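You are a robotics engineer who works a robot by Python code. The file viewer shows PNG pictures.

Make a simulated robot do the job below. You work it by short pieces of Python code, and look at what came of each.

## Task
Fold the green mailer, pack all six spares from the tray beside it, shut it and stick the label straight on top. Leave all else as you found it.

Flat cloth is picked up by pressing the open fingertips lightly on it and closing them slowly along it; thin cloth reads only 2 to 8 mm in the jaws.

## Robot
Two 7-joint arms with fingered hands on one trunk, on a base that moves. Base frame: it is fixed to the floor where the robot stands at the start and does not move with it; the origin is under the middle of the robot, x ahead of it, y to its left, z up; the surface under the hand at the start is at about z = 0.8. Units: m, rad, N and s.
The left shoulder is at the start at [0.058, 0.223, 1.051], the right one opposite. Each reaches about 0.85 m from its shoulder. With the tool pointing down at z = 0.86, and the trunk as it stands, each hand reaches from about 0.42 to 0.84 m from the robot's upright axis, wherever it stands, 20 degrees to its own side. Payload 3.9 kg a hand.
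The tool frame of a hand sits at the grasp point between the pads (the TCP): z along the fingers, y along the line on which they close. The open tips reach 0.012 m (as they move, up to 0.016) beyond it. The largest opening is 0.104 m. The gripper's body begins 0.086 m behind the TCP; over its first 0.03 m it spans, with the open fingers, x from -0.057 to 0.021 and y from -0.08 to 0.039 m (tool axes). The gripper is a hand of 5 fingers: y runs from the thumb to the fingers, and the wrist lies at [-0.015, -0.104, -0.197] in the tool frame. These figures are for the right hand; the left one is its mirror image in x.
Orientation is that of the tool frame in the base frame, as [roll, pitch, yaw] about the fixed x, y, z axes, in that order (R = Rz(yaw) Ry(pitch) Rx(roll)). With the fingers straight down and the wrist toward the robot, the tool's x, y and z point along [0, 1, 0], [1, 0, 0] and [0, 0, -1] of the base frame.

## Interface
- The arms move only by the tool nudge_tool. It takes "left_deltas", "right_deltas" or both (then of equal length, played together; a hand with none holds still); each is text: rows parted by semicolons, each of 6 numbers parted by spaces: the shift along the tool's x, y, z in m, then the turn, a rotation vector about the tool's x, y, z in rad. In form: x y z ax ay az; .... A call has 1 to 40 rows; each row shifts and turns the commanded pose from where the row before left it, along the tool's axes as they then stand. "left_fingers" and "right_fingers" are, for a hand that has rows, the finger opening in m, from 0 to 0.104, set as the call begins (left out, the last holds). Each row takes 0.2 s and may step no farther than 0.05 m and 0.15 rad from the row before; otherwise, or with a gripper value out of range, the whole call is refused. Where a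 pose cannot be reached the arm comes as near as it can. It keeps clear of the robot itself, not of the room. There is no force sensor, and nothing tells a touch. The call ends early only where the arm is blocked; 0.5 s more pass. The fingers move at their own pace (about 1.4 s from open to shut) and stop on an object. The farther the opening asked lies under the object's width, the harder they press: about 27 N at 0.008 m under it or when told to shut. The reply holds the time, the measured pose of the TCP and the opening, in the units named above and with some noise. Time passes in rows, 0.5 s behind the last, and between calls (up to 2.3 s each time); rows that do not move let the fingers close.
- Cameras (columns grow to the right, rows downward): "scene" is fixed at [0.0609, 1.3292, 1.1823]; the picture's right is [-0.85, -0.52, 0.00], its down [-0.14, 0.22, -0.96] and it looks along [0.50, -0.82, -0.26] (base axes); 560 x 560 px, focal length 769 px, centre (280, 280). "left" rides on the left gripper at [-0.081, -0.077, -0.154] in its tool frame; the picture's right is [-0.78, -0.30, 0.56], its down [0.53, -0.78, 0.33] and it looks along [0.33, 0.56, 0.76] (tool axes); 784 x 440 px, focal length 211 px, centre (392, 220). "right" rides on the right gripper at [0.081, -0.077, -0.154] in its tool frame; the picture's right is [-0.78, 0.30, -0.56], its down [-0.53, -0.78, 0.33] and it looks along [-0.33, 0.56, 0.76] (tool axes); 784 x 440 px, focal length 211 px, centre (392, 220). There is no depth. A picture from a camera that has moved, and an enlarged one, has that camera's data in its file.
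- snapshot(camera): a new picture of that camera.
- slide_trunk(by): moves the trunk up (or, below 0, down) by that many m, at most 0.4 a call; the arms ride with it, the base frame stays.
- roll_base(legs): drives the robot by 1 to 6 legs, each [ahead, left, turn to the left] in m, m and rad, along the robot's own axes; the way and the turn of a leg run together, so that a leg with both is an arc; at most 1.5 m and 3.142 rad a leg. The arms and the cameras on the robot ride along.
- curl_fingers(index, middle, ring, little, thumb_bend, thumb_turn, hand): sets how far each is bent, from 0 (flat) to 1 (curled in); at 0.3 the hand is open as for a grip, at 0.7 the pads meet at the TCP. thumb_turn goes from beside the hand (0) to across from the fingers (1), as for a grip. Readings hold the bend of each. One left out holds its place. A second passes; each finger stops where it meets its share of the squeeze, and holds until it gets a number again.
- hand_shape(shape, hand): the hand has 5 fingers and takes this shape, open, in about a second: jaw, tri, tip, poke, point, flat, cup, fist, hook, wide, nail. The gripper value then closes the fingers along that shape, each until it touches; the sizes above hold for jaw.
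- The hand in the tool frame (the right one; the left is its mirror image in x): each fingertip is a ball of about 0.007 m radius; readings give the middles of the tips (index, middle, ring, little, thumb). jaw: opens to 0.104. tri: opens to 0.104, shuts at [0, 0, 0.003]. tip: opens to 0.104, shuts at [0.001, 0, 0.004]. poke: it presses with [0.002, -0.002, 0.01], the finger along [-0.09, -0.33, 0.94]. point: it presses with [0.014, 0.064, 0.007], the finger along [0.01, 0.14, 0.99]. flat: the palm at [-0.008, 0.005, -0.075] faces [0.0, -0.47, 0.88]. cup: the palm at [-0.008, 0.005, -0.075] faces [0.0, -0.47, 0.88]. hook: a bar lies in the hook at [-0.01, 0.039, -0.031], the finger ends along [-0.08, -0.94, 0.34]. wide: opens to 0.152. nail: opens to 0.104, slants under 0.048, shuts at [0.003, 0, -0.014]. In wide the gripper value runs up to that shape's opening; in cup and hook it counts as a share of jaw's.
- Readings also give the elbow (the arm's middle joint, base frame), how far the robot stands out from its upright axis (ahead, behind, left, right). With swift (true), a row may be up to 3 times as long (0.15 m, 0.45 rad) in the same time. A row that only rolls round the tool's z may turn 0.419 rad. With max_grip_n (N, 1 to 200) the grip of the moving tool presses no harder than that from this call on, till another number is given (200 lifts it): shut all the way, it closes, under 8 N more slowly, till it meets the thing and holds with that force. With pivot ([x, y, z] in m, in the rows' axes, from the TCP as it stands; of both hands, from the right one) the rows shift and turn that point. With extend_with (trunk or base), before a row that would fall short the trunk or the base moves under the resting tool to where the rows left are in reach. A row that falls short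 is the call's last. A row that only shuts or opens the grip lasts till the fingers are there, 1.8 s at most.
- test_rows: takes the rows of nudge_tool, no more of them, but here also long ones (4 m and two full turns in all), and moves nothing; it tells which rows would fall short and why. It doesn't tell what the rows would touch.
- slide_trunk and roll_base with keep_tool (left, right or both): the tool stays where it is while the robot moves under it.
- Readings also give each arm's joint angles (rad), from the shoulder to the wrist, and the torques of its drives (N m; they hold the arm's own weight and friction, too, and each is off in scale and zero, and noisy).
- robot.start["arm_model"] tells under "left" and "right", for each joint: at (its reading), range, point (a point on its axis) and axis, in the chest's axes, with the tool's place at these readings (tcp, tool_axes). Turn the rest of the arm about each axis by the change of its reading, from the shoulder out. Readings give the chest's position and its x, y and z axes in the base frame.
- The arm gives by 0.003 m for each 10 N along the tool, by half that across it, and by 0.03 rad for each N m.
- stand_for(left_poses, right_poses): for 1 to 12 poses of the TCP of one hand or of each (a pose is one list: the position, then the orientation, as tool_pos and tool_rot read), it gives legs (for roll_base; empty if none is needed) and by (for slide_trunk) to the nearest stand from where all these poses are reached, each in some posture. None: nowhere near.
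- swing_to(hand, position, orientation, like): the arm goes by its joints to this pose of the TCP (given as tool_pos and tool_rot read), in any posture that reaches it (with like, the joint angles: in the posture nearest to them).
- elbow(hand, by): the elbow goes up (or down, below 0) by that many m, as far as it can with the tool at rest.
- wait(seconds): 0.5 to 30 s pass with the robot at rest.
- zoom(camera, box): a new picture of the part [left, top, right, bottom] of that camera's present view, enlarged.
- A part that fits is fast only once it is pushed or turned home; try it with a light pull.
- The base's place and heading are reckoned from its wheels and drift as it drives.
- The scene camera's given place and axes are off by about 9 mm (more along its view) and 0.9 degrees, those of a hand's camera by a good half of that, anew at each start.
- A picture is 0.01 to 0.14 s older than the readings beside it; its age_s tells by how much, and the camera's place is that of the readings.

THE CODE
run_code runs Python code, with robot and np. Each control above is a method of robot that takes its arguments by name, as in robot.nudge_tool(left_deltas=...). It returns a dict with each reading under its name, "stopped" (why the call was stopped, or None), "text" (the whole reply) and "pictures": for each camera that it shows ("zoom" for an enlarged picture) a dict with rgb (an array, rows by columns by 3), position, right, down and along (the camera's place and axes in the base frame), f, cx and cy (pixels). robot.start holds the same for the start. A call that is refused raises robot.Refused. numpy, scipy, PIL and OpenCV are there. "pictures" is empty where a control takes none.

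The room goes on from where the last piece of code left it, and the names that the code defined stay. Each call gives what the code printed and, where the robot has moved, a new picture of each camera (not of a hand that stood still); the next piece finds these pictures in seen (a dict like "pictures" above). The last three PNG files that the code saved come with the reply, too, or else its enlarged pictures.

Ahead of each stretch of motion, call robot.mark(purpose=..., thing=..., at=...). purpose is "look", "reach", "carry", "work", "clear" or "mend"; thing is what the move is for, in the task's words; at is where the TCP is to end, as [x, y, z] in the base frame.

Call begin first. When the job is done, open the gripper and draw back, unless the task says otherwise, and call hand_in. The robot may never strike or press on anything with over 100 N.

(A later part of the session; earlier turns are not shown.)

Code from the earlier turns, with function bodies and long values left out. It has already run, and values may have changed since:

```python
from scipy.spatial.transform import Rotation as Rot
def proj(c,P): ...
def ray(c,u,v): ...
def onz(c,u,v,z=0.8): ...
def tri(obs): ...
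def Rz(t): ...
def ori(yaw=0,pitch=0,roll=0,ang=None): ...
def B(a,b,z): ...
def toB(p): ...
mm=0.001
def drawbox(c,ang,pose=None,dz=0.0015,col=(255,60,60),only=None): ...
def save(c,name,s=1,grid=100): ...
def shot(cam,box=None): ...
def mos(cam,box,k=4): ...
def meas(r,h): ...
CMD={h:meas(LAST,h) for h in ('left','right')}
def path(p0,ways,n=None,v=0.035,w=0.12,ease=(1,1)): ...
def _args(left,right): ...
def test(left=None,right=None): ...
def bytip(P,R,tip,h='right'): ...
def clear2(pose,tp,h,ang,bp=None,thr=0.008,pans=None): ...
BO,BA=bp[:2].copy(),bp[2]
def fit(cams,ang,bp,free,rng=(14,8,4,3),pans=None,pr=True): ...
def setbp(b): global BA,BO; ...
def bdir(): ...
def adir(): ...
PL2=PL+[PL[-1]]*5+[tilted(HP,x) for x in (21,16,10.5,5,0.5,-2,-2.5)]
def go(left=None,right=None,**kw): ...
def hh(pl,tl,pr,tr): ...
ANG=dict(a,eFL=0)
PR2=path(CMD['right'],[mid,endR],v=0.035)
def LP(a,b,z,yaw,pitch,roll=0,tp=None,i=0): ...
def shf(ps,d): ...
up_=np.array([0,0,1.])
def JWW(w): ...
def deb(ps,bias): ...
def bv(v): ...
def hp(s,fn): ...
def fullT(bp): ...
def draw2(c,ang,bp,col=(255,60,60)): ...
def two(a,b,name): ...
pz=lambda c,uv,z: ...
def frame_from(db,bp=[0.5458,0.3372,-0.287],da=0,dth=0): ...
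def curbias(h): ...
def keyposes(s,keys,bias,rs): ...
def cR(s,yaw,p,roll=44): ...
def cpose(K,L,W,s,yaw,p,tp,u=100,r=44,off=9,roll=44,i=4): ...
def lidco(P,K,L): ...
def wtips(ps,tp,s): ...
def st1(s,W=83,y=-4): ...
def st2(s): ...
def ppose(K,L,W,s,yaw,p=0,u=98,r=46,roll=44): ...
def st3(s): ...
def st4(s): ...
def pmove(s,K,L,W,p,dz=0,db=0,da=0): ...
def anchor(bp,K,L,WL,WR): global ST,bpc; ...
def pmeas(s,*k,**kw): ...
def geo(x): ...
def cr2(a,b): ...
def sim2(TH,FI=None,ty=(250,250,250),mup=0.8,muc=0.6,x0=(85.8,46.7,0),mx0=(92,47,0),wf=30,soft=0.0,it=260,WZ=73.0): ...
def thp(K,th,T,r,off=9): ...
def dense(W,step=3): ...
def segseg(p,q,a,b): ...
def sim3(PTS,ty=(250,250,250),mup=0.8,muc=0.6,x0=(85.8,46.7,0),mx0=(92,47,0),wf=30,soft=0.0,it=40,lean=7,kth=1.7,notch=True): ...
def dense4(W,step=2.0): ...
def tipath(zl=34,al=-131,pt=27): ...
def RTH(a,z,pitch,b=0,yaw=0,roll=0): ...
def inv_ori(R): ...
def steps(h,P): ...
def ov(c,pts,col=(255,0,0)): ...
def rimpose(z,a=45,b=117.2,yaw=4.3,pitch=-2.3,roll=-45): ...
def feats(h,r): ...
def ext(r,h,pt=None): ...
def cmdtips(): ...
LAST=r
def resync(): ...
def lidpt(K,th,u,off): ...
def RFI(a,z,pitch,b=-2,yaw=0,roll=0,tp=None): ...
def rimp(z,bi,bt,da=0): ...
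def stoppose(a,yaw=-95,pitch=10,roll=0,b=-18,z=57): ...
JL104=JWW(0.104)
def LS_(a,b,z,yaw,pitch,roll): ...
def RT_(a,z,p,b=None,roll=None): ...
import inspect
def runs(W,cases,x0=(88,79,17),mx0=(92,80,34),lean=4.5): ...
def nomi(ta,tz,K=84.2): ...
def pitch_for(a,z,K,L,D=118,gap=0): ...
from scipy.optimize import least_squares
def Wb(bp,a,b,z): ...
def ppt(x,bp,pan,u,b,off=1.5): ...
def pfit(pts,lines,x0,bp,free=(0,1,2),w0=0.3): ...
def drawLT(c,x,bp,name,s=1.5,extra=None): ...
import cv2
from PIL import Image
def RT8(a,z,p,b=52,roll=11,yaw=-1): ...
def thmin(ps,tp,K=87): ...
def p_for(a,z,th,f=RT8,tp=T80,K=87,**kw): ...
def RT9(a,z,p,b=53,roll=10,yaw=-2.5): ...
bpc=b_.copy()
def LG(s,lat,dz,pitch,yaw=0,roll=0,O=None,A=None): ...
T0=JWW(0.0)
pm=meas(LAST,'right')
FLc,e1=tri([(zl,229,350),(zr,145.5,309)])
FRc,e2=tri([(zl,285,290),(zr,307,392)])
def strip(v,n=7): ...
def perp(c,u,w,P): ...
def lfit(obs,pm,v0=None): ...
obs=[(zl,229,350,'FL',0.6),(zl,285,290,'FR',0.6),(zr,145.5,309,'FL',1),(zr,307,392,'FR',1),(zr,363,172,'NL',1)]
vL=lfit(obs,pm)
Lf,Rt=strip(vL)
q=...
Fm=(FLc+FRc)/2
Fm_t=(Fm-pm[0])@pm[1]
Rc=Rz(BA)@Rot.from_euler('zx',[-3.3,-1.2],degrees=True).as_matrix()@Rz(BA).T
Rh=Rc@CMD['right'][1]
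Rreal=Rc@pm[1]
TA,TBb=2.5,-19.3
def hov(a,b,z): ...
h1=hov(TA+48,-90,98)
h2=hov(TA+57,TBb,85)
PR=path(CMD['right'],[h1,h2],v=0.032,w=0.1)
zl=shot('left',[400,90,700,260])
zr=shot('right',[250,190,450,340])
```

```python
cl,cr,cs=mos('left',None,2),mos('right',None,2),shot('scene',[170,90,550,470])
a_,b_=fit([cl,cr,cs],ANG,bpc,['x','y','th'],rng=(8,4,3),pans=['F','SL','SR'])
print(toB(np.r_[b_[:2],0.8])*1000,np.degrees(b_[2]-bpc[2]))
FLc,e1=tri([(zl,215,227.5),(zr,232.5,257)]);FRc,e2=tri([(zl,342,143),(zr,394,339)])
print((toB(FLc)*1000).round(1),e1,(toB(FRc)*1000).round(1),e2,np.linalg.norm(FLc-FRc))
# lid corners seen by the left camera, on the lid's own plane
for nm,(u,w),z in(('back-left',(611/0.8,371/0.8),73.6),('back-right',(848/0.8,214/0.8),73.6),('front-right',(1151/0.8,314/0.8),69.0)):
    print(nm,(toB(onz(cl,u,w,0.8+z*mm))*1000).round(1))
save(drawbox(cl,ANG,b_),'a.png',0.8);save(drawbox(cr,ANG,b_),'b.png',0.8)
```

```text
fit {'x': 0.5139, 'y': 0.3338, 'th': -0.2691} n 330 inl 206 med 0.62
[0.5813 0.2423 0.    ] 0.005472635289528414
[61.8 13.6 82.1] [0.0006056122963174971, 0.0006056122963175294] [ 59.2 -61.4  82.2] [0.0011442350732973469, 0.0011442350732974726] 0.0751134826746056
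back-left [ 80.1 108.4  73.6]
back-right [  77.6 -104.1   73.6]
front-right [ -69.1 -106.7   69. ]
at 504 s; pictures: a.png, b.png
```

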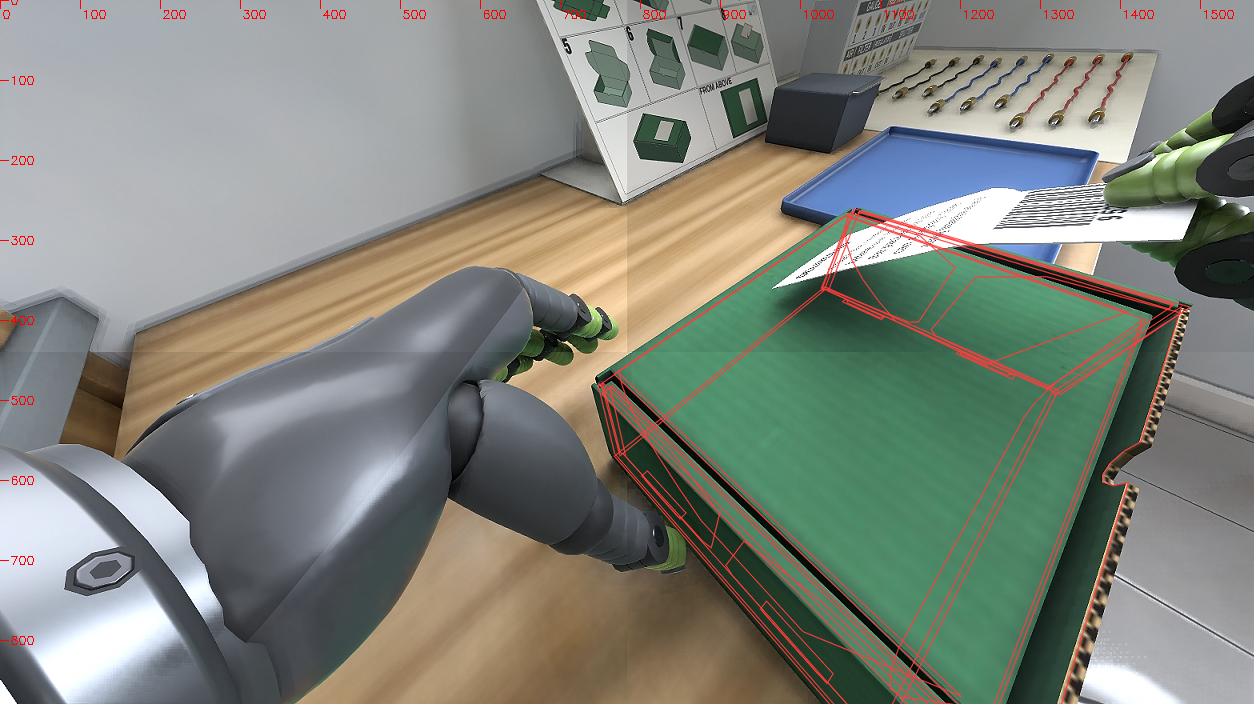

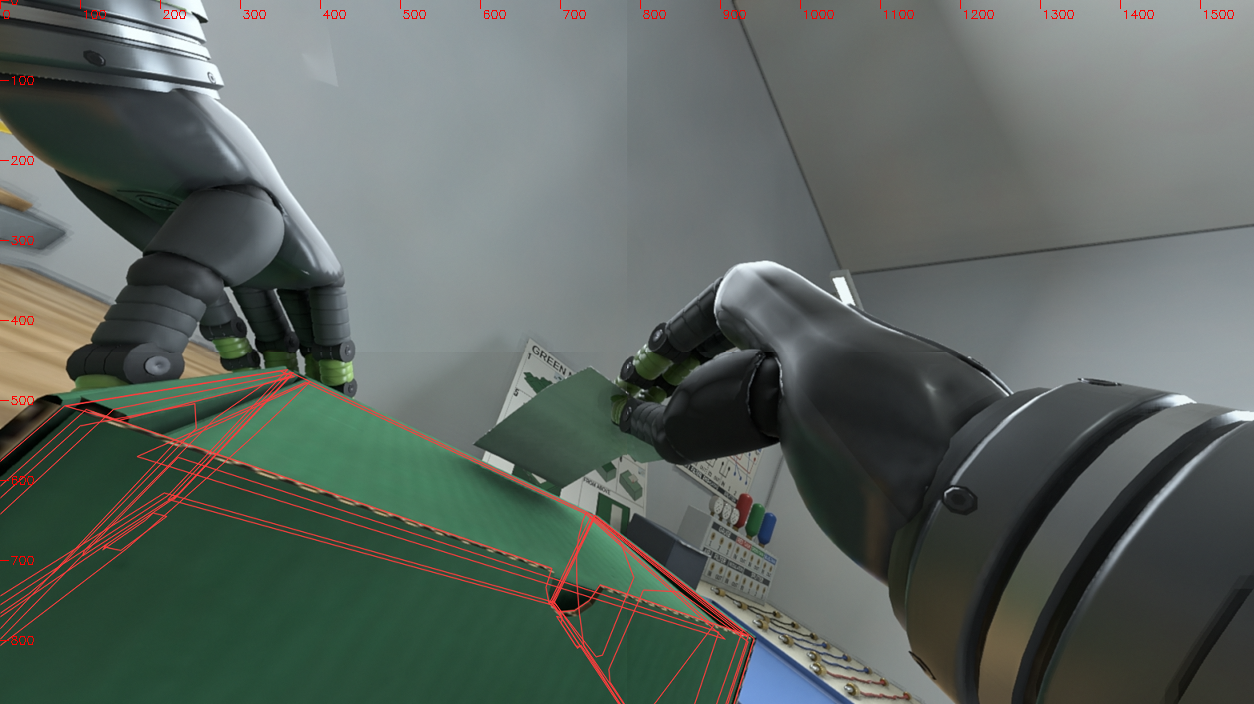

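```python
zl2=shot('left',[600,90,784,190]);save(zl2,'a.png',1.4)
NLc,e=tri([(cl,1186/0.8,238.5/0.8),(zr,448,114.5)]);print((toB(NLc)*1000).round(1),e)
H1,e=tri([(cl,1030/0.8,242.5/0.8),(zr,372,151)]);print('left edge',(toB(H1)*1000).round(1),e)
d=toB(FLc)-toB(NLc);print(np.degrees(np.arctan2(d[1],d[0])),np.linalg.norm(d))
pm=meas(LAST,'right');print('NL tool',((NLc-pm[0])@pm[1]*1000).round(1))
TL0=JWW(0.012)
for yaw,pitch,roll in[(-30,10,-15),(-45,10,-10),(-60,10,-5),(-20,0,-20),(-75,8,0),(-90,5,0)]:
    ps=LP(42,-19,80,yaw,pitch,roll,tp=TL0,i=(0,1));up1=shf(ps,up_*0.03)
    print(yaw,pitch,roll,(toB(ps[0]+ps[1]@[0.015,-0.104,-0.197])*1000).round(0),end=' ')
    t_=robot.test_rows(**_args(path(CMD['left'],[shf(CMD['left'],up_*0.06),up1,ps],v=0.045),None));print(t_['text'].split('\n')[0][:200])
```

```text
[-34.   15.8 145.7] [0.0006497955868217855, 0.0006497955868216413]
left edge [-11.   17.6 133.3] [0.004100412900932005, 0.004100412900931865]
-1.2636841663504472 0.1149684556545956
NL tool [32.9 -1.6 -9.2]
-30 10 -15 [-46. 126. 252.] every row is in reach
-45 10 -10 [-19. 132. 258.] every row is in reach
-60 10 -5 [  6. 135. 263.] every row is in reach
-20 0 -20 [-34. 113. 268.] every row is in reach
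-75 8 0 [ 31. 128. 272.] every row is in reach
-90 5 0 [ 70. 116. 279.] left hand would fall short: row 12, 13 (row 12: joint 4 at its end (1 is at the shoulder); short by 0.005 m and 0.122 rad; the last pose is in reach with the trunk moved by -0.05 m; with extend_with t
at 507 s; pictures: scene, a.png
```

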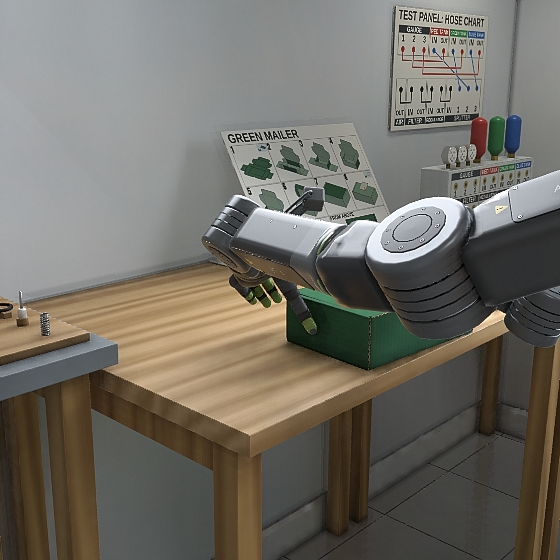

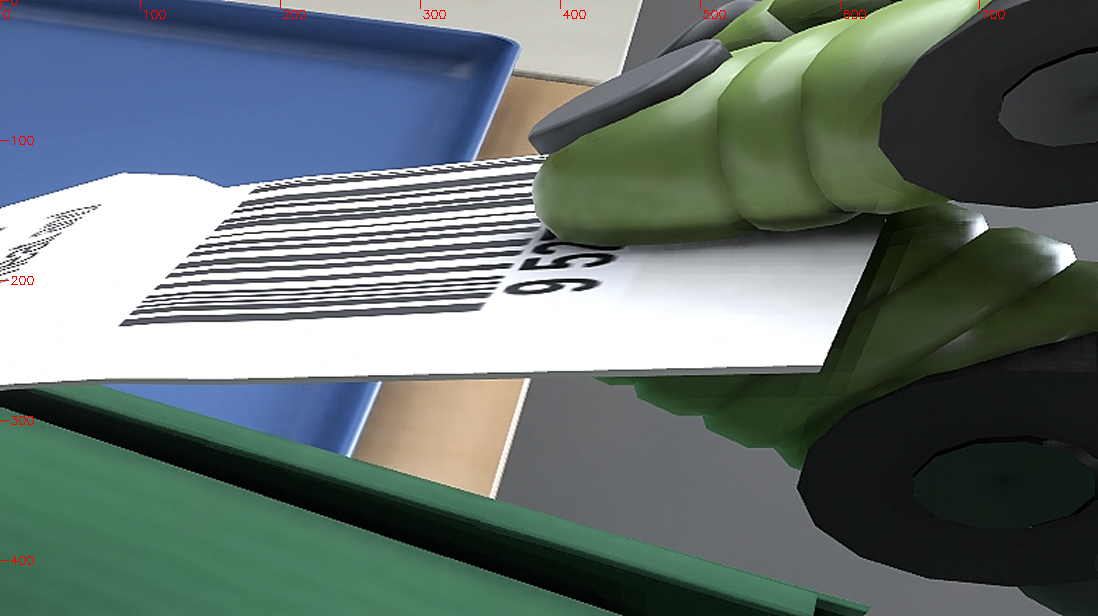

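```python
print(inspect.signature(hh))
bias=(toB(pm[0])-toB(CMD['right'][0]))*1000;print(bias)
R0=Rz(np.radians(1.6))@CMD['right'][1]
def RL_(a,z,dp,b=-15.9):
    R=Rz(BA)@Rot.from_euler('y',dp,degrees=True).as_matrix()@Rz(BA).T@R0
    return deb((B(a*mm,b*mm,z*mm),R),np.array([-2,0.7,-1.5]))
td=RL_(-31.5,134.5,0)
lay=[RL_(-40,122,3),RL_(-45.5,108,8),RL_(-47.5,95,14)]
for p in lay: print(inv_ori(p[1]),clear2(shf(p,-up_*0.0015),T0,'right',ANG,bp=bpc))
TL2=JWW(0.02)
def LPr(a,b,z,yaw=-45,pitch=3,roll=-8): return LP(a,b,z,yaw,pitch,roll,tp=TL2,i=(0,1,2,4))
q=(np.array([toB(x) for x in wtips(LPr(41,-19,80),TL2,1)])*1000).round(1);print(q)
lup=shf(CMD['left'],up_*0.058+bdir()*0.004-adir()*0.003);lup=(lup[0],ori(-26,7,-28))
PL1=path(CMD['left'],[lup],n=5,ease=(1,0));PR1=path(CMD['right'],[RL_(-30.7,141,0),td],n=5)
for p in PL1: print(clear2(p,JL104,'left',ANG,bp=bpc))
PR2=path(td,lay,n=6);PR2+=[PR2[-1]]*3
PL2=path(lup,[LPr(55,55,120,-35,5,-18),LPr(44,-12,104)],n=9,ease=(0,1))
for pl,pr in zip(PL2,PR2): print(hh(pl,TL2,pr,T0))
t_=test(PL1+PL2+[LPr(41,-19,78)],PR1+PR2+[PR2[-1]])
```

```text
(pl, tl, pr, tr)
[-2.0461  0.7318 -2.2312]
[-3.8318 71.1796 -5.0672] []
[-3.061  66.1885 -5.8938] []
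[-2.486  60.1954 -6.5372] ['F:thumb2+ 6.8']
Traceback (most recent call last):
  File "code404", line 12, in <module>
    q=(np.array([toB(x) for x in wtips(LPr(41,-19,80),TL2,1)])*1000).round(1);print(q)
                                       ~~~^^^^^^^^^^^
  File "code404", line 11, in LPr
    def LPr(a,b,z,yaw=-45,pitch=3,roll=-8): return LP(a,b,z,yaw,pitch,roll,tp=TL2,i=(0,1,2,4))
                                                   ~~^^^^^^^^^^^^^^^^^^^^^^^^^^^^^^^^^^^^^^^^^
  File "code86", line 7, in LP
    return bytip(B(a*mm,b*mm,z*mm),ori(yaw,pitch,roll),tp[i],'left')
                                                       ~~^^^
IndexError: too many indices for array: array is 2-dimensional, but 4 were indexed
at 507 s; pictures: none, as the robot has not moved
```

```python
def LPr(a,b,z,yaw=-45,pitch=3,roll=-8): return bytip(B(a*mm,b*mm,z*mm),ori(yaw,pitch,roll),TL2[[0,1,2,4]].mean(0),'left')
q=(np.array([toB(x) for x in wtips(LPr(41,-19,80),TL2,1)])*1000).round(1);print(q)
lup=shf(CMD['left'],up_*0.058+bdir()*0.004-adir()*0.003);lup=(lup[0],ori(-26,7,-28))
PL1=path(CMD['left'],[lup],n=5,ease=(1,0));PR1=path(CMD['right'],[RL_(-30.7,141,0),td],n=5)
for p in PL1: print(clear2(p,JL104,'left',ANG,bp=bpc))
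PR2=path(td,lay,n=6);PR2+=[PR2[-1]]*3
PL2=path(lup,[LPr(55,55,120,-35,5,-18),LPr(44,-12,104)],n=9,ease=(0,1))
for pl,pr in zip(PL2,PR2): print(hh(pl,TL2,pr,T0))
print(hh(LPr(41,-19,78),TL2,PR2[-1],T0))
t_=test(PL1+PL2+[LPr(41,-19,78)],PR1+PR2+[PR2[-1]])
```

```text
[[ 36.9 -34.8  81.3]
 [ 49.  -23.1  78.7]
 [ 61.4 -12.   80.4]
 [ 73.5  -0.6  91.7]
 [ 16.7  -6.1  79.7]]
['SL:thumb3- 6.1']
['SL:thumb3- 7.5']
[]
[]
[]
index3-index3 123
thumb3-index3 110
thumb3-index3 96
thumb3-index3 84
thumb3-index3 73
thumb3-index3 61
thumb3-index3 51
thumb3-index3 45
thumb2-index3 42
thumb2-index3 32
every row is in reach
left fingertips at the last pose, as now bent (base frame): [[0.56, 0.255, 0.882], [0.576, 0.262, 0.879], [0.591, 0.271, 0.88], [0.604, 0.283, 0.897], [0.508, 0.36, 0.877]]
right fingertips at the last pose, as now bent (base frame): [[0.47, 0.335, 0.896], [0.463, 0.319, 0.897], [0.452, 0.306, 0.898], [0.438, 0.296, 0.907], [0.462, 0.332, 0.889]]
at 510 s; pictures: scene
```

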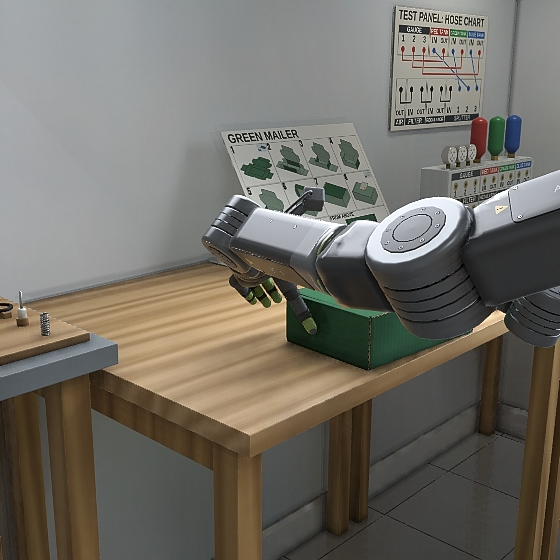

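```python
robot.mark(purpose='carry',thing='the label onto the lid',at=[float(x) for x in lay[-1][0]])
r=go(PL1,PR1)
tgt=[B((2.5+sa*58)*mm,(-19.3+sb*37.6)*mm,(71.3+sa*1.8)*mm) for sa,sb in((1,1),(1,-1),(-1,-1),(-1,1))]
def drawT(c,name,s=1.5):
    im=cv2.resize(np.ascontiguousarray(c['rgb']),None,fx=s,fy=s,interpolation=cv2.INTER_CUBIC);q=[np.array(proj(c,p)).ravel()[:2]*s for p in tgt]
    for a,b in zip(q,q[1:]+q[:1]): cv2.line(im,tuple(np.int32(a)),tuple(np.int32(b)),(255,60,60),1,cv2.LINE_AA)
    Image.fromarray(im).save(name)
zl=shot('left',[400,150,720,330]);drawT(zl,'b.png',1.6);zr=shot('right',[250,190,450,340]);drawT(zr,'a.png',1.5)
```

```text
t 511.9 stopped None
left B [ 62.4 115.3 106. ] err mm [-0.7 -0.5 -2.2] rot [-0.005  0.001  0.003] w 0.097 q [ 1.25  0.37 -1.02  0.94  1.69 -1.01 -0.24] el [0.31 0.72 1.04]
   bend [0.31, 0.3, 0.3, 0.31, 0.35, 0.97] tipsB [[110.8, 83.9, 113.7], [120.2, 96.5, 104.6], [126.4, 110.5, 99.8], [133.3, 132.8, 110.1], [9.5, 140.8, 97.6]]
right B [-31.1 -16.4 135.1] err mm [-1.6  0.2 -0.9] rot [ 0.01   0.002 -0.011] w 0.0 q [ 0.75  0.28 -1.42  1.73 -1.21 -1.71  1.48] el [0.18 0.11 0.9 ]
   bend [0.71, 0.71, 0.72, 0.72, 0.7, 1.0] tipsB [[-26.2, -10.8, 136.3], [-28.6, -27.6, 137.1], [-36.5, -42.8, 135.8], [-47.8, -56.3, 141.4], [-30.6, -15.1, 127.8]]
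EXTRA ["left joints allow a turn about the tool's z of: [0.524, -1.92]", "right joints allow a turn about the tool's z of: [1.396, -5.061]"]
at 513 s; pictures: scene, right, left, b.png, a.png
```

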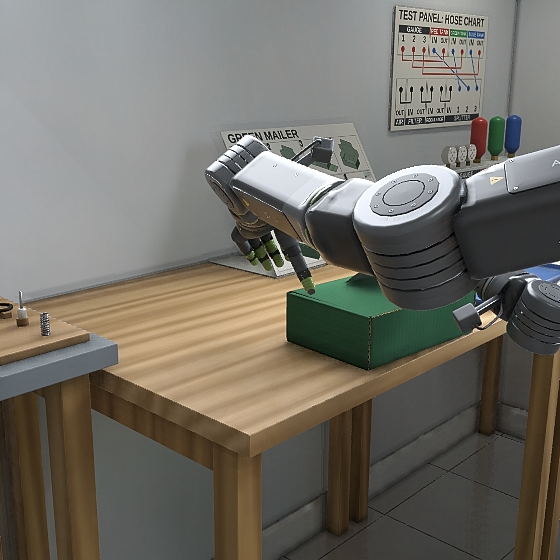

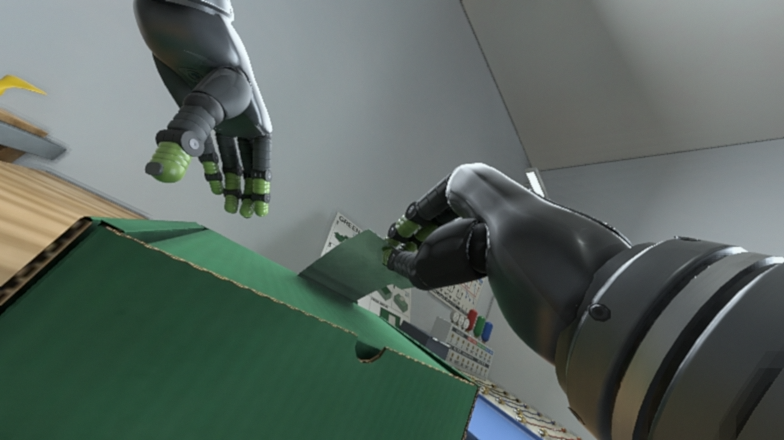

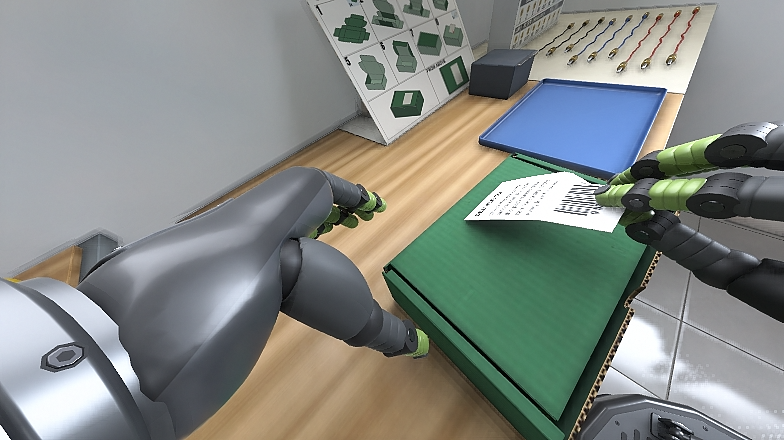

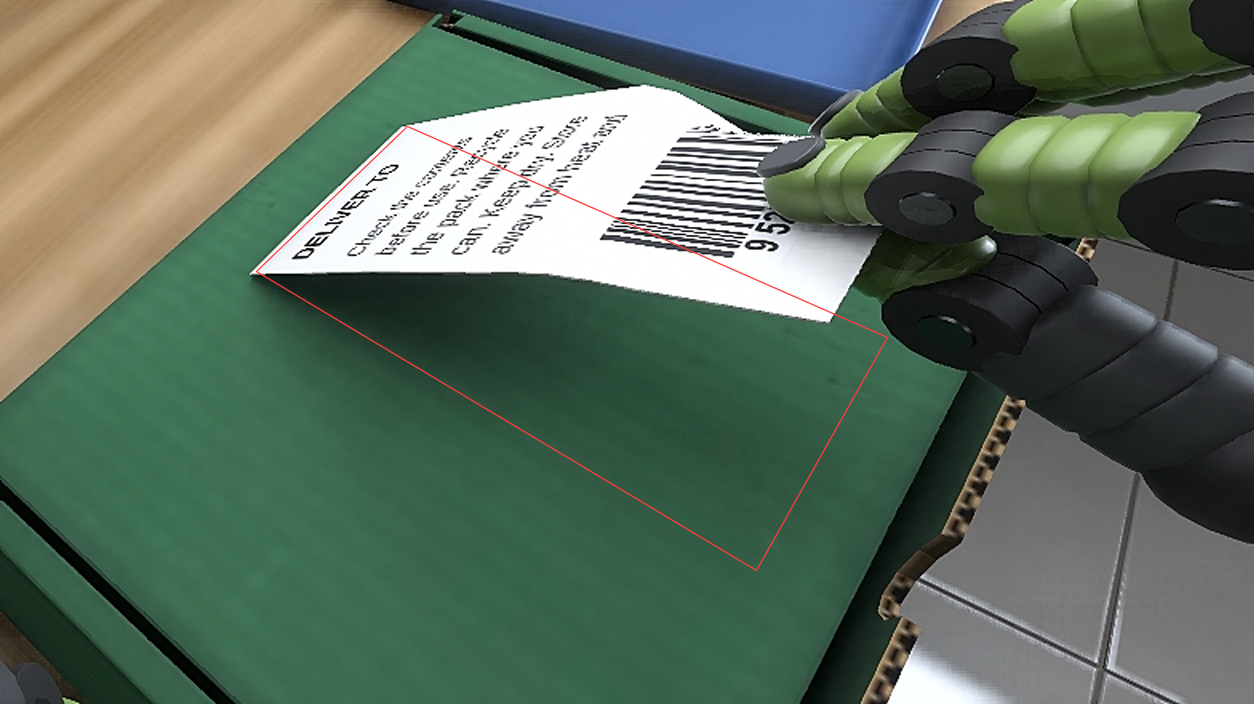

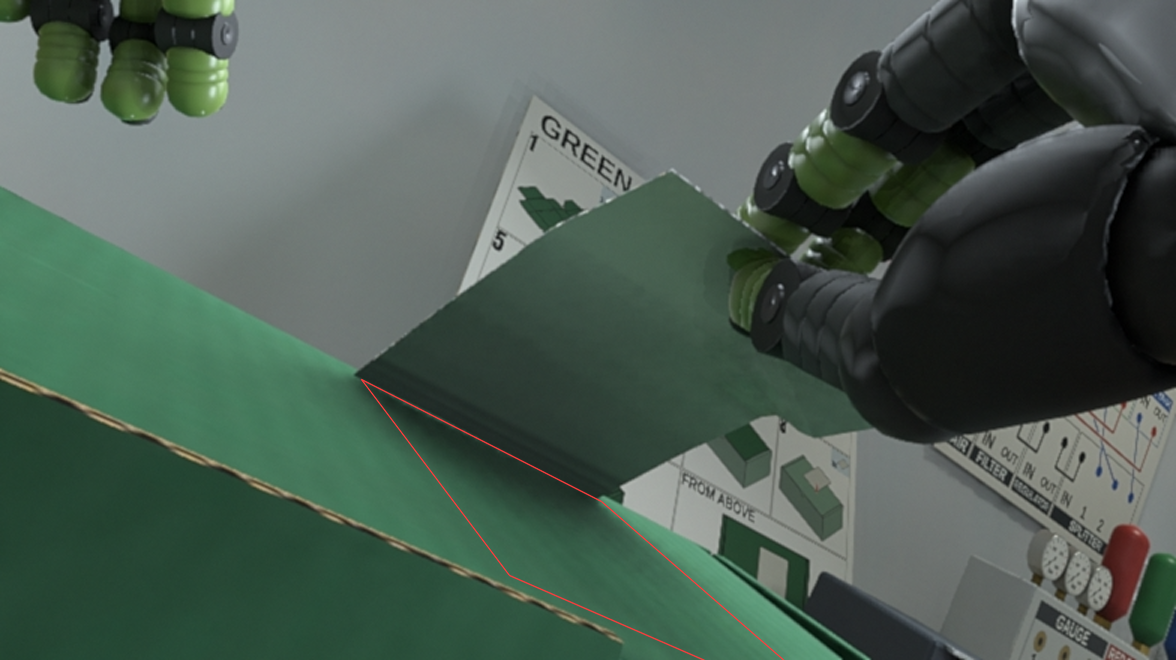

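```python
PR2=path(CMD['right'],lay,n=7);PR2+=[PR2[-1]]*2
PL2=path(CMD['left'],[LPr(53,55,118,-35,5,-18),LPr(39,-15,100)],n=9,ease=(1,1))
r=go(PL2,PR2,left_fingers=0.02)
cl=mos('left',None,2);drawT(cl,'b.png',0.8);zr=shot('right',[250,170,470,335]);drawT(zr,'a.png',1.5)
print(ext(r,'right'))
```

```text
t 517.0 stopped None
left B [ 27.7 -13.8 101.9] err mm [ 0.2  0.4 -1.4] rot [-0.001  0.006  0.002] w 0.0179 q [ 1.35  0.21 -1.25  1.16  1.41 -1.01 -0.11] el [0.32 0.67 1.06]
   bend [0.62, 0.62, 0.62, 0.62, 0.64, 1.0] tipsB [[35.3, -30.5, 99.4], [46.9, -18.7, 98.1], [60.0, -7.6, 99.6], [72.9, 3.3, 108.3], [15.7, -3.3, 98.4]]
right B [-47.3 -17.9  96.7] err mm [-1.8 -1.3  0.2] rot [ 0.005 -0.    -0.012] w 0.0 q [ 0.68  0.26 -1.35  1.81 -1.04 -1.71  1.38] el [0.17 0.11 0.89]
   bend [0.71, 0.71, 0.72, 0.72, 0.69, 1.0] tipsB [[-42.3, -12.1, 97.0], [-44.3, -28.7, 98.7], [-52.3, -45.4, 99.5], [-62.1, -57.7, 106.9], [-49.0, -17.1, 87.9]]
EXTRA ["left joints allow a turn about the tool's z of: [0.698, -2.094]", "right joints allow a turn about the tool's z of: [1.222, -5.585]"]
(array([-1.9,  1.4,  1.4]), array([ 0.4 ,  0.88,  0.09, -0.81,  0.41, -0.45, -0.01]))
at 517 s; pictures: scene, right, left, b.png, a.png
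```

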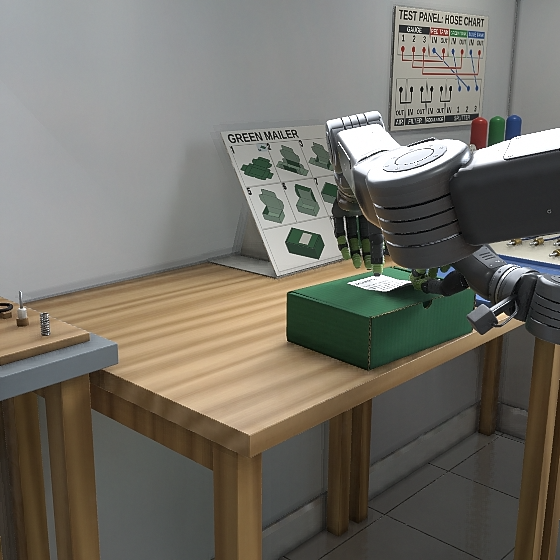

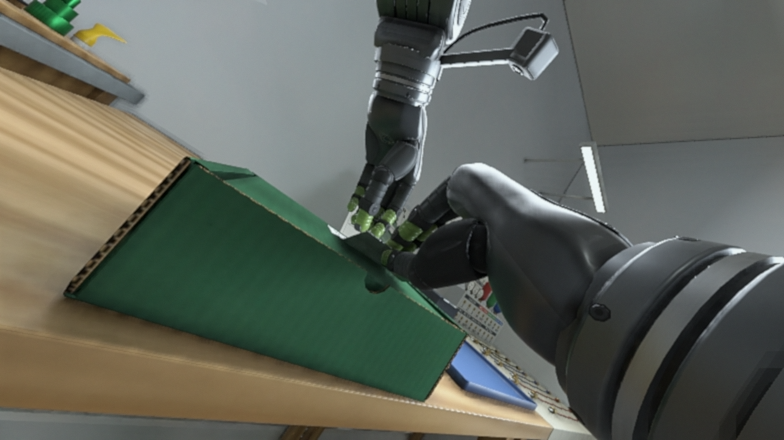

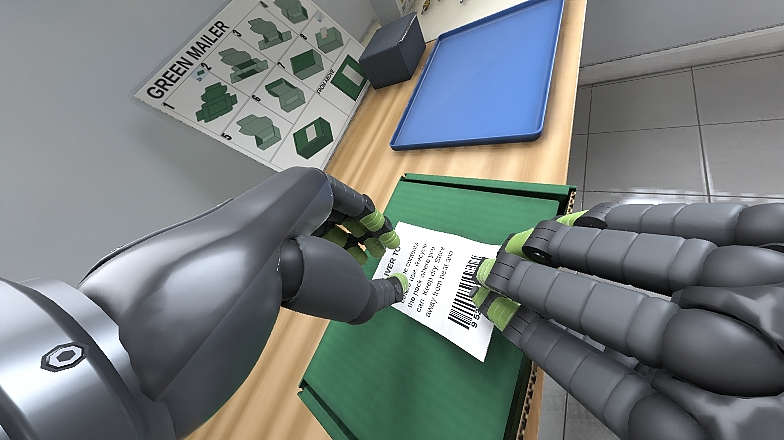

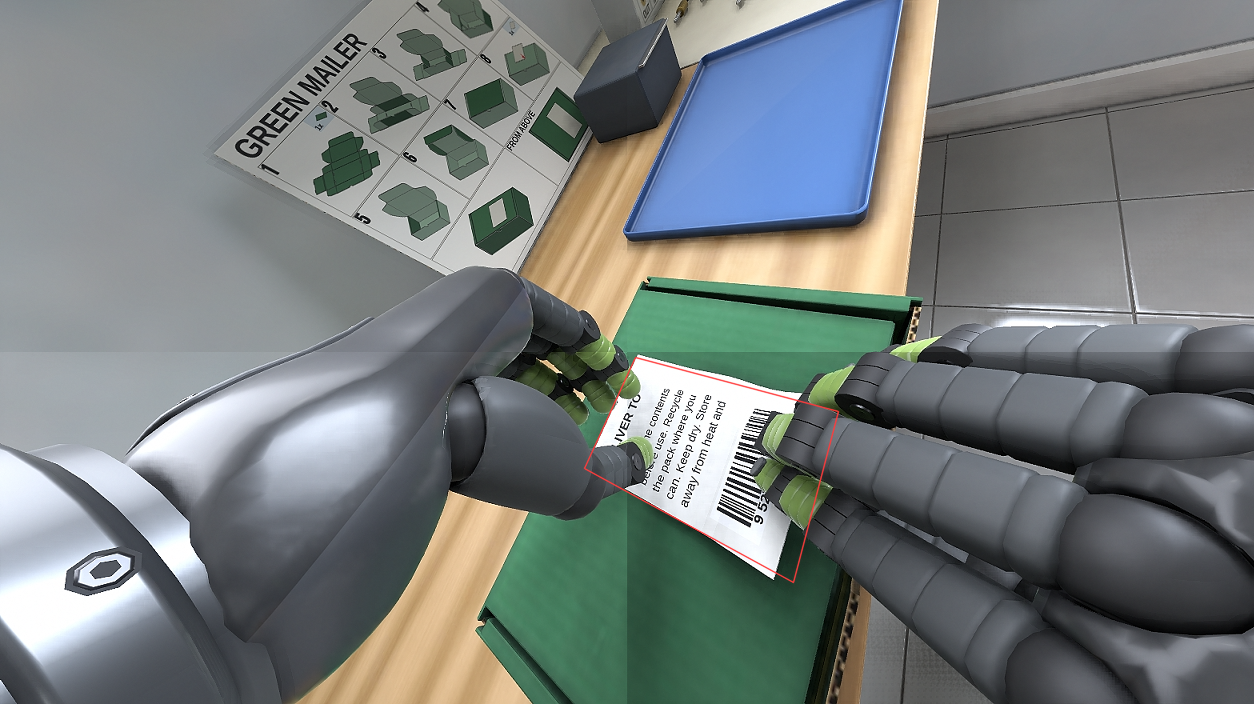

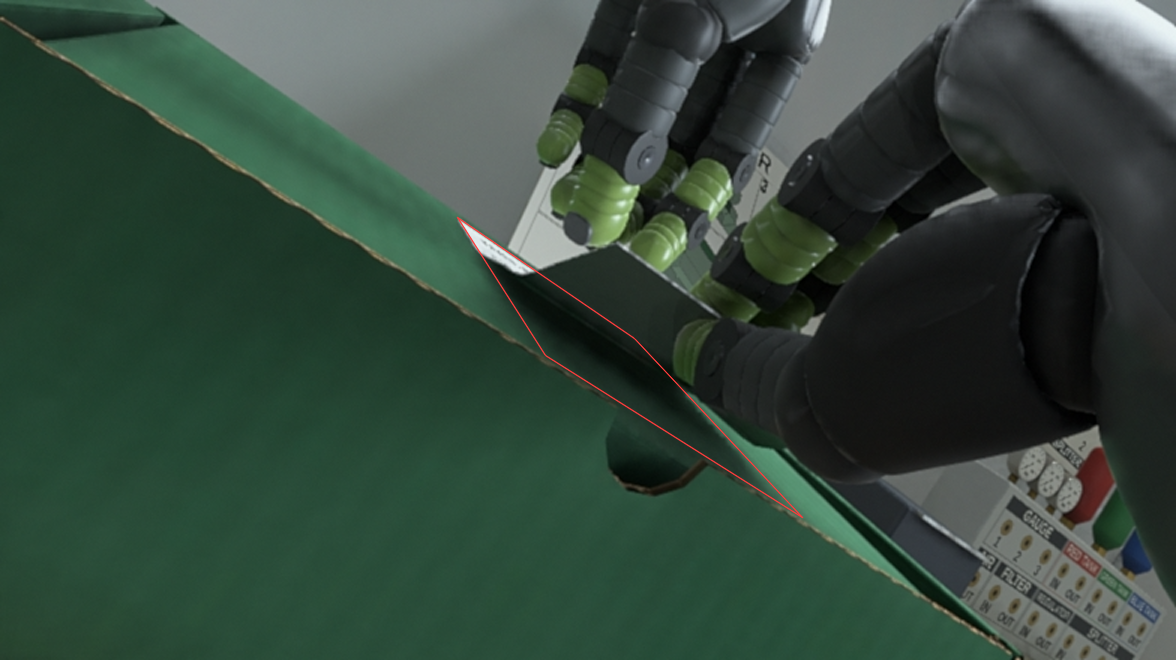

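```python
NLc,e=tri([(cl,776/0.8,579/0.8),(zr,412,163)]);print('NL',(toB(NLc)*1000).round(1),e)
print('FR',(toB(onz(cl,637/0.8,355/0.8,0.8735))*1000).round(1))
def LPf(a,b,z,yaw=-45,pitch=-5,roll=-8): return bytip(B(a*mm,b*mm,z*mm),ori(yaw,pitch,roll),TL2[[0,1,2]].mean(0),'left')
pp=LPf(42,-21,77.5)
print((np.array([toB(x) for x in wtips(pp,TL2,1)])*1000).round(1),hh(pp,TL2,CMD['right'],T0))
PL=path(CMD['left'],[LPf(42,-21,86),pp],n=5)+[pp]
t_=test(PL,None)
```

```text
NL [-51.3  17.9  94.1] [0.00013222171510508042, 0.00013222171510512913]
FR [ 59.8 -59.   73.5]
[[ 29.9 -32.6  78.7]
 [ 41.8 -20.7  76.1]
 [ 54.3  -9.7  77.7]
 [ 67.5   0.6  88.8]
 [  9.8  -4.   81.9]] thumb2-index3 28
every row is in reach
left fingertips at the last pose, as now bent (base frame): [[0.534, 0.294, 0.878], [0.548, 0.303, 0.876], [0.564, 0.31, 0.878], [0.58, 0.316, 0.887], [0.522, 0.327, 0.881]]
at 517 s; pictures: scene
```

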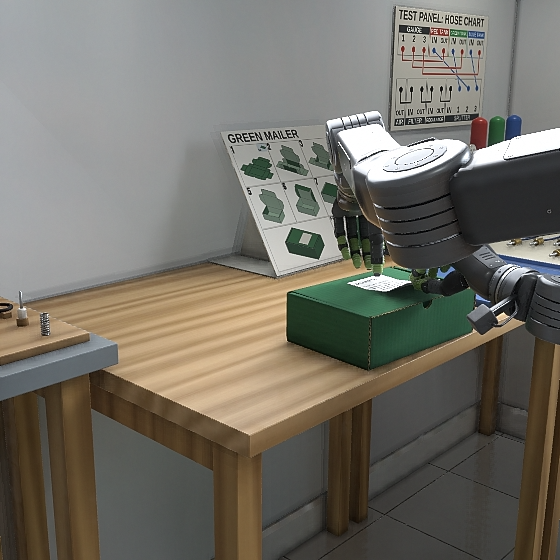

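```python
robot.mark(purpose='work',thing="press the label's far end onto the lid",at=[float(x) for x in pp[0]])
r=go(PL,None)
print(ext(r,'left'),ext(r,'right'))
cl=mos('left',None,2);drawT(cl,'b.png',0.8);zr=shot('right',[250,170,470,335]);drawT(zr,'a.png',1.5)
```

```text
t 518.6 stopped None
left B [ 24.1 -17.9  87.6] err mm [ 1.2 -1.4  4.5] rot [-0.006  0.01   0.001] w 0.0185 q [ 1.38  0.12 -1.28  1.03  1.41 -1.11 -0.12] el [0.32 0.64 1.07]
   bend [0.62, 0.64, 0.63, 0.62, 0.63, 1.0] tipsB [[31.3, -34.2, 82.8], [42.9, -21.9, 82.1], [55.4, -10.1, 82.7], [69.6, -1.1, 91.4], [11.2, -5.1, 86.4]]
right B [-47.2 -18.2  96.5] err mm [-1.7 -1.6  0. ] rot [ 0.006 -0.001 -0.012] w 0.0 q [ 0.68  0.26 -1.35  1.81 -1.04 -1.71  1.38] el [0.17 0.11 0.89]
   bend [0.71, 0.71, 0.72, 0.72, 0.7, 1.0] tipsB [[-41.4, -12.8, 97.3], [-46.0, -30.3, 97.5], [-52.1, -45.0, 97.3], [-62.0, -58.1, 106.7], [-48.9, -16.5, 89.4]]
EXTRA ["left joints allow a turn about the tool's z of: [0.524, -1.92]"]
(array([-0.8,  0.6,  6.9]), array([-4.15,  0.12, -0.99, -1.42, -0.38, -0.43,  0.03])) (array([-1.8, -0.7,  1.4]), array([ 0.09,  0.56, -0.37, -0.33,  0.34,  0.15,  0.12]))
at 519 s; pictures: scene, left, b.png, a.png
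```

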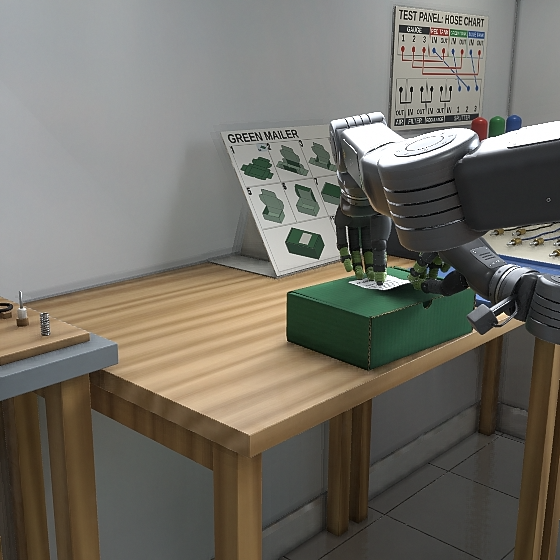

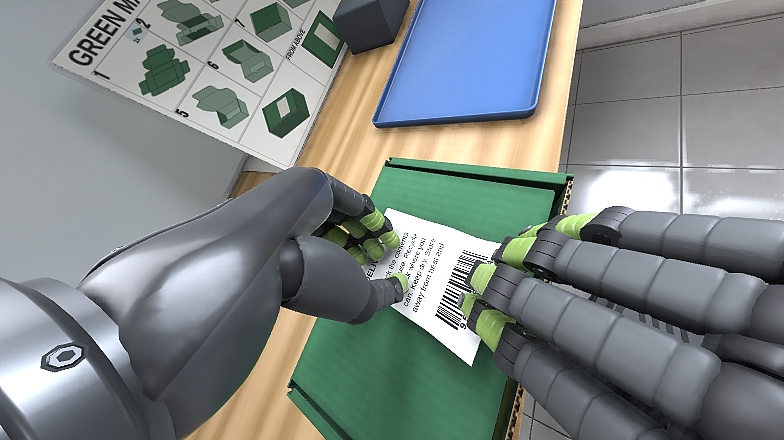

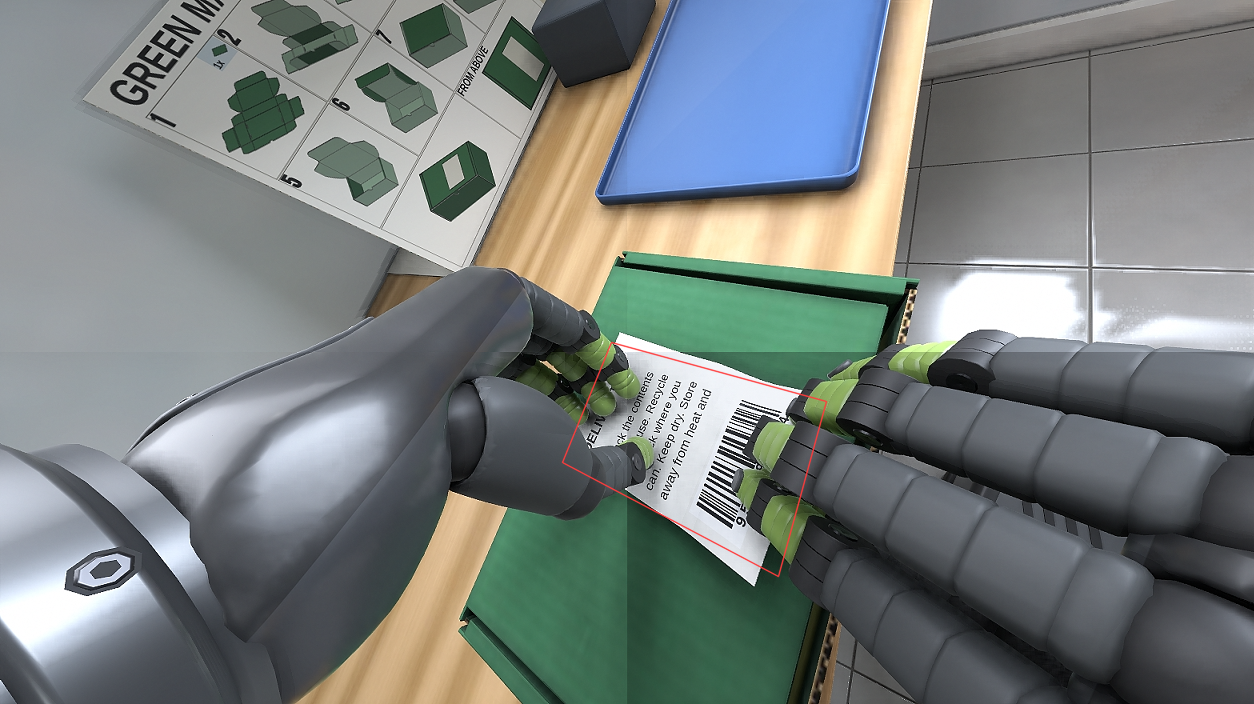

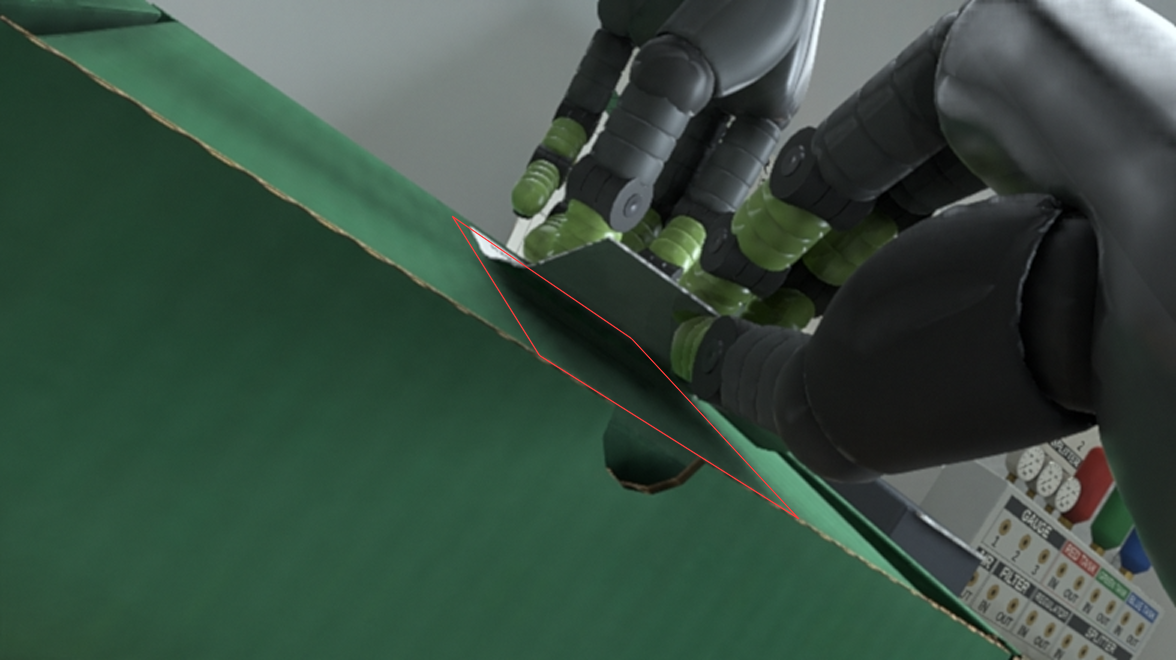

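```python
cr,cs=mos('right',None,2),shot('scene',[270,220,490,380])
a_,b_=fit([cl,cr,cs],ANG,bpc,['x','y','th'],rng=(8,4,3),pans=['F','SL','SR'])
print(toB(np.r_[b_[:2],0.8])*1000,np.degrees(b_[2]-bpc[2]))
zl=shot('left',[330,190,530,380]);drawT(zl,'a.png',1.6);cs=shot('scene',[335,255,435,315]);drawT(cs,'b.png',1.8)
print('FR',(toB(onz(cl,620/0.8,333/0.8,0.8735))*1000).round(1))
NLc,e=tri([(cl,754/0.8,586/0.8),(zr,406,159)]);print('NL',(toB(NLc)*1000).round(1),e)
```

```text
fit {'x': 0.5138, 'y': 0.334, 'th': -0.266} n 405 inl 245 med 0.69
[0.4696 0.4635 0.    ] 0.18377023774141577
FR [ 57.3 -63.7  73.5]
NL [-49.2  19.2  94.8] [0.0005802584988001369, 0.0005802584988001591]
at 519 s; pictures: a.png, b.png
```

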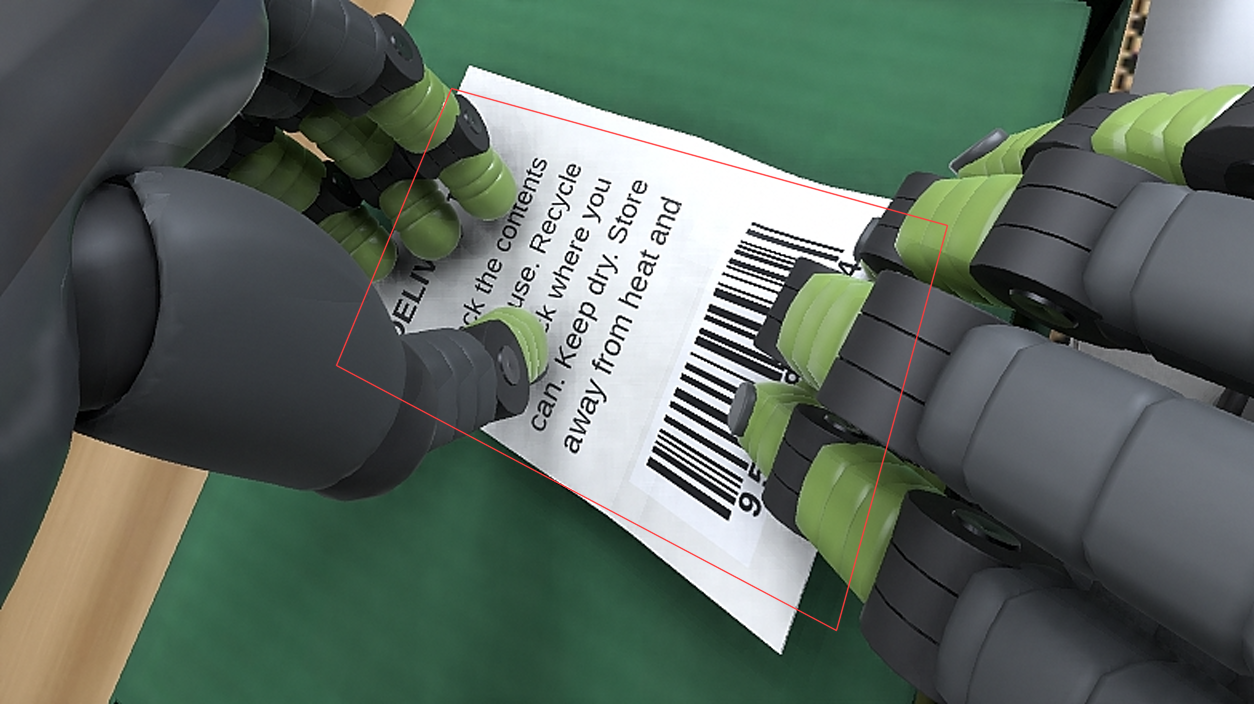

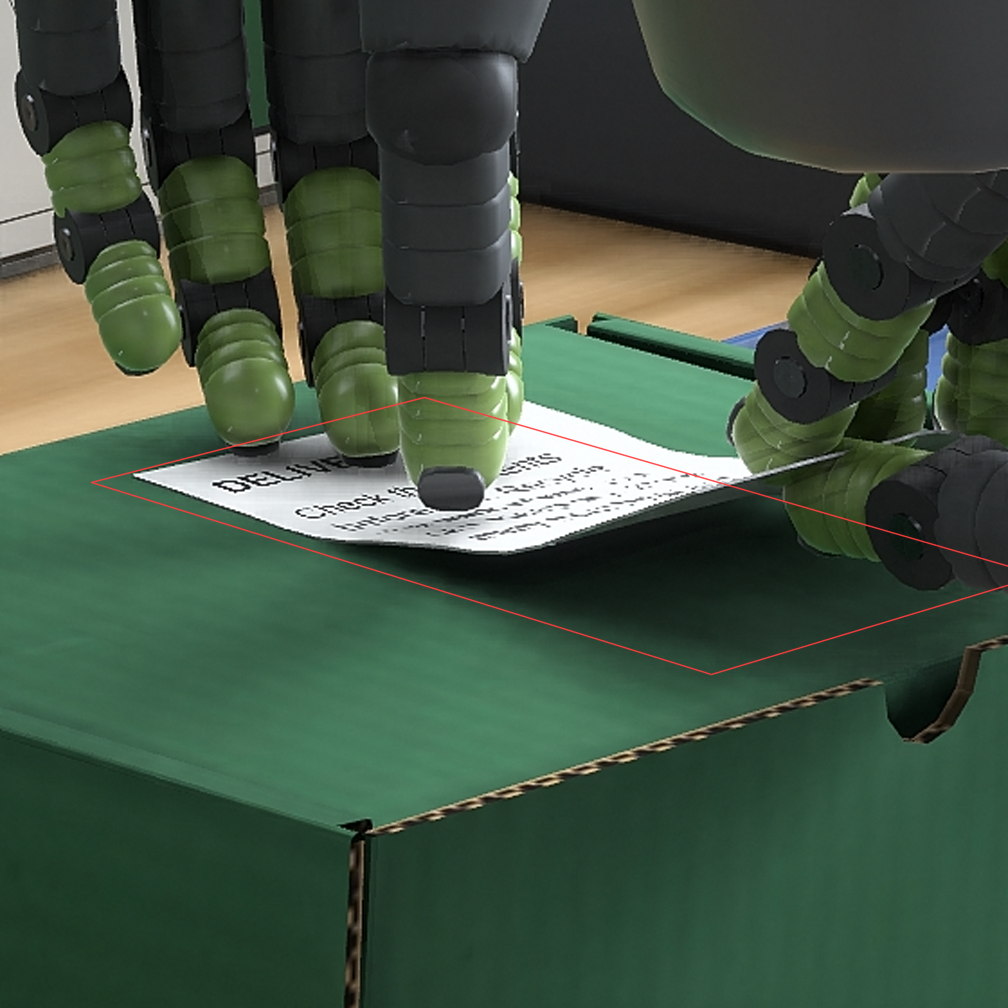

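```python
bpc=b_.copy();setbp(bpc)
tgt=[B((2.5+sa*58)*mm,(-19.3+sb*37.6)*mm,(71.3+sa*1.8)*mm) for sa,sb in((1,1),(1,-1),(-1,-1),(-1,1))]
FLc,e=tri([(cs,131/1.8,473/1.8),(zr,472/1.5,228/1.5)]);print('FL',(toB(FLc)*1000).round(1),e)
for z in (73.5,74.5):
    print(z,'FL scene',(toB(onz(cs,131/1.8,473/1.8,0.8+z*mm))*1000).round(1),'edge scene',(toB(onz(cs,290/1.8,533/1.8,0.8+(z-1)*mm))*1000).round(1))
    print('FR',(toB(onz(zl,469.5/1.6,65.5/1.6,0.8+z*mm))*1000).round(1),'edge',(toB(onz(zl,580/1.6,100/1.6,0.8+(z-1)*mm))*1000).round(1),'far edge',(toB(onz(zl,378/1.6,285/1.6,0.8+z*mm))*1000).round(1))
z2=shot('left',[365,195,445,255]);save(z2,'a.png',1.5)
```

```text
FL [58.  11.3 73.8] [8.894415972613778e-06, 8.894415972800269e-06]
73.5 FL scene [58.7 10.5 73.5] edge scene [23.4 15.1 72.5]
FR [ 56.9 -64.7  73.5] edge [ 24.1 -63.1  72.5] far edge [57.6 -4.1 73.5]
74.5 FL scene [56.2 13.3 74.5] edge scene [21.  17.9 73.5]
FR [ 56.3 -64.5  74.5] edge [ 23.6 -62.8  73.5] far edge [56.9 -4.1 74.5]
at 519 s; pictures: a.png
```

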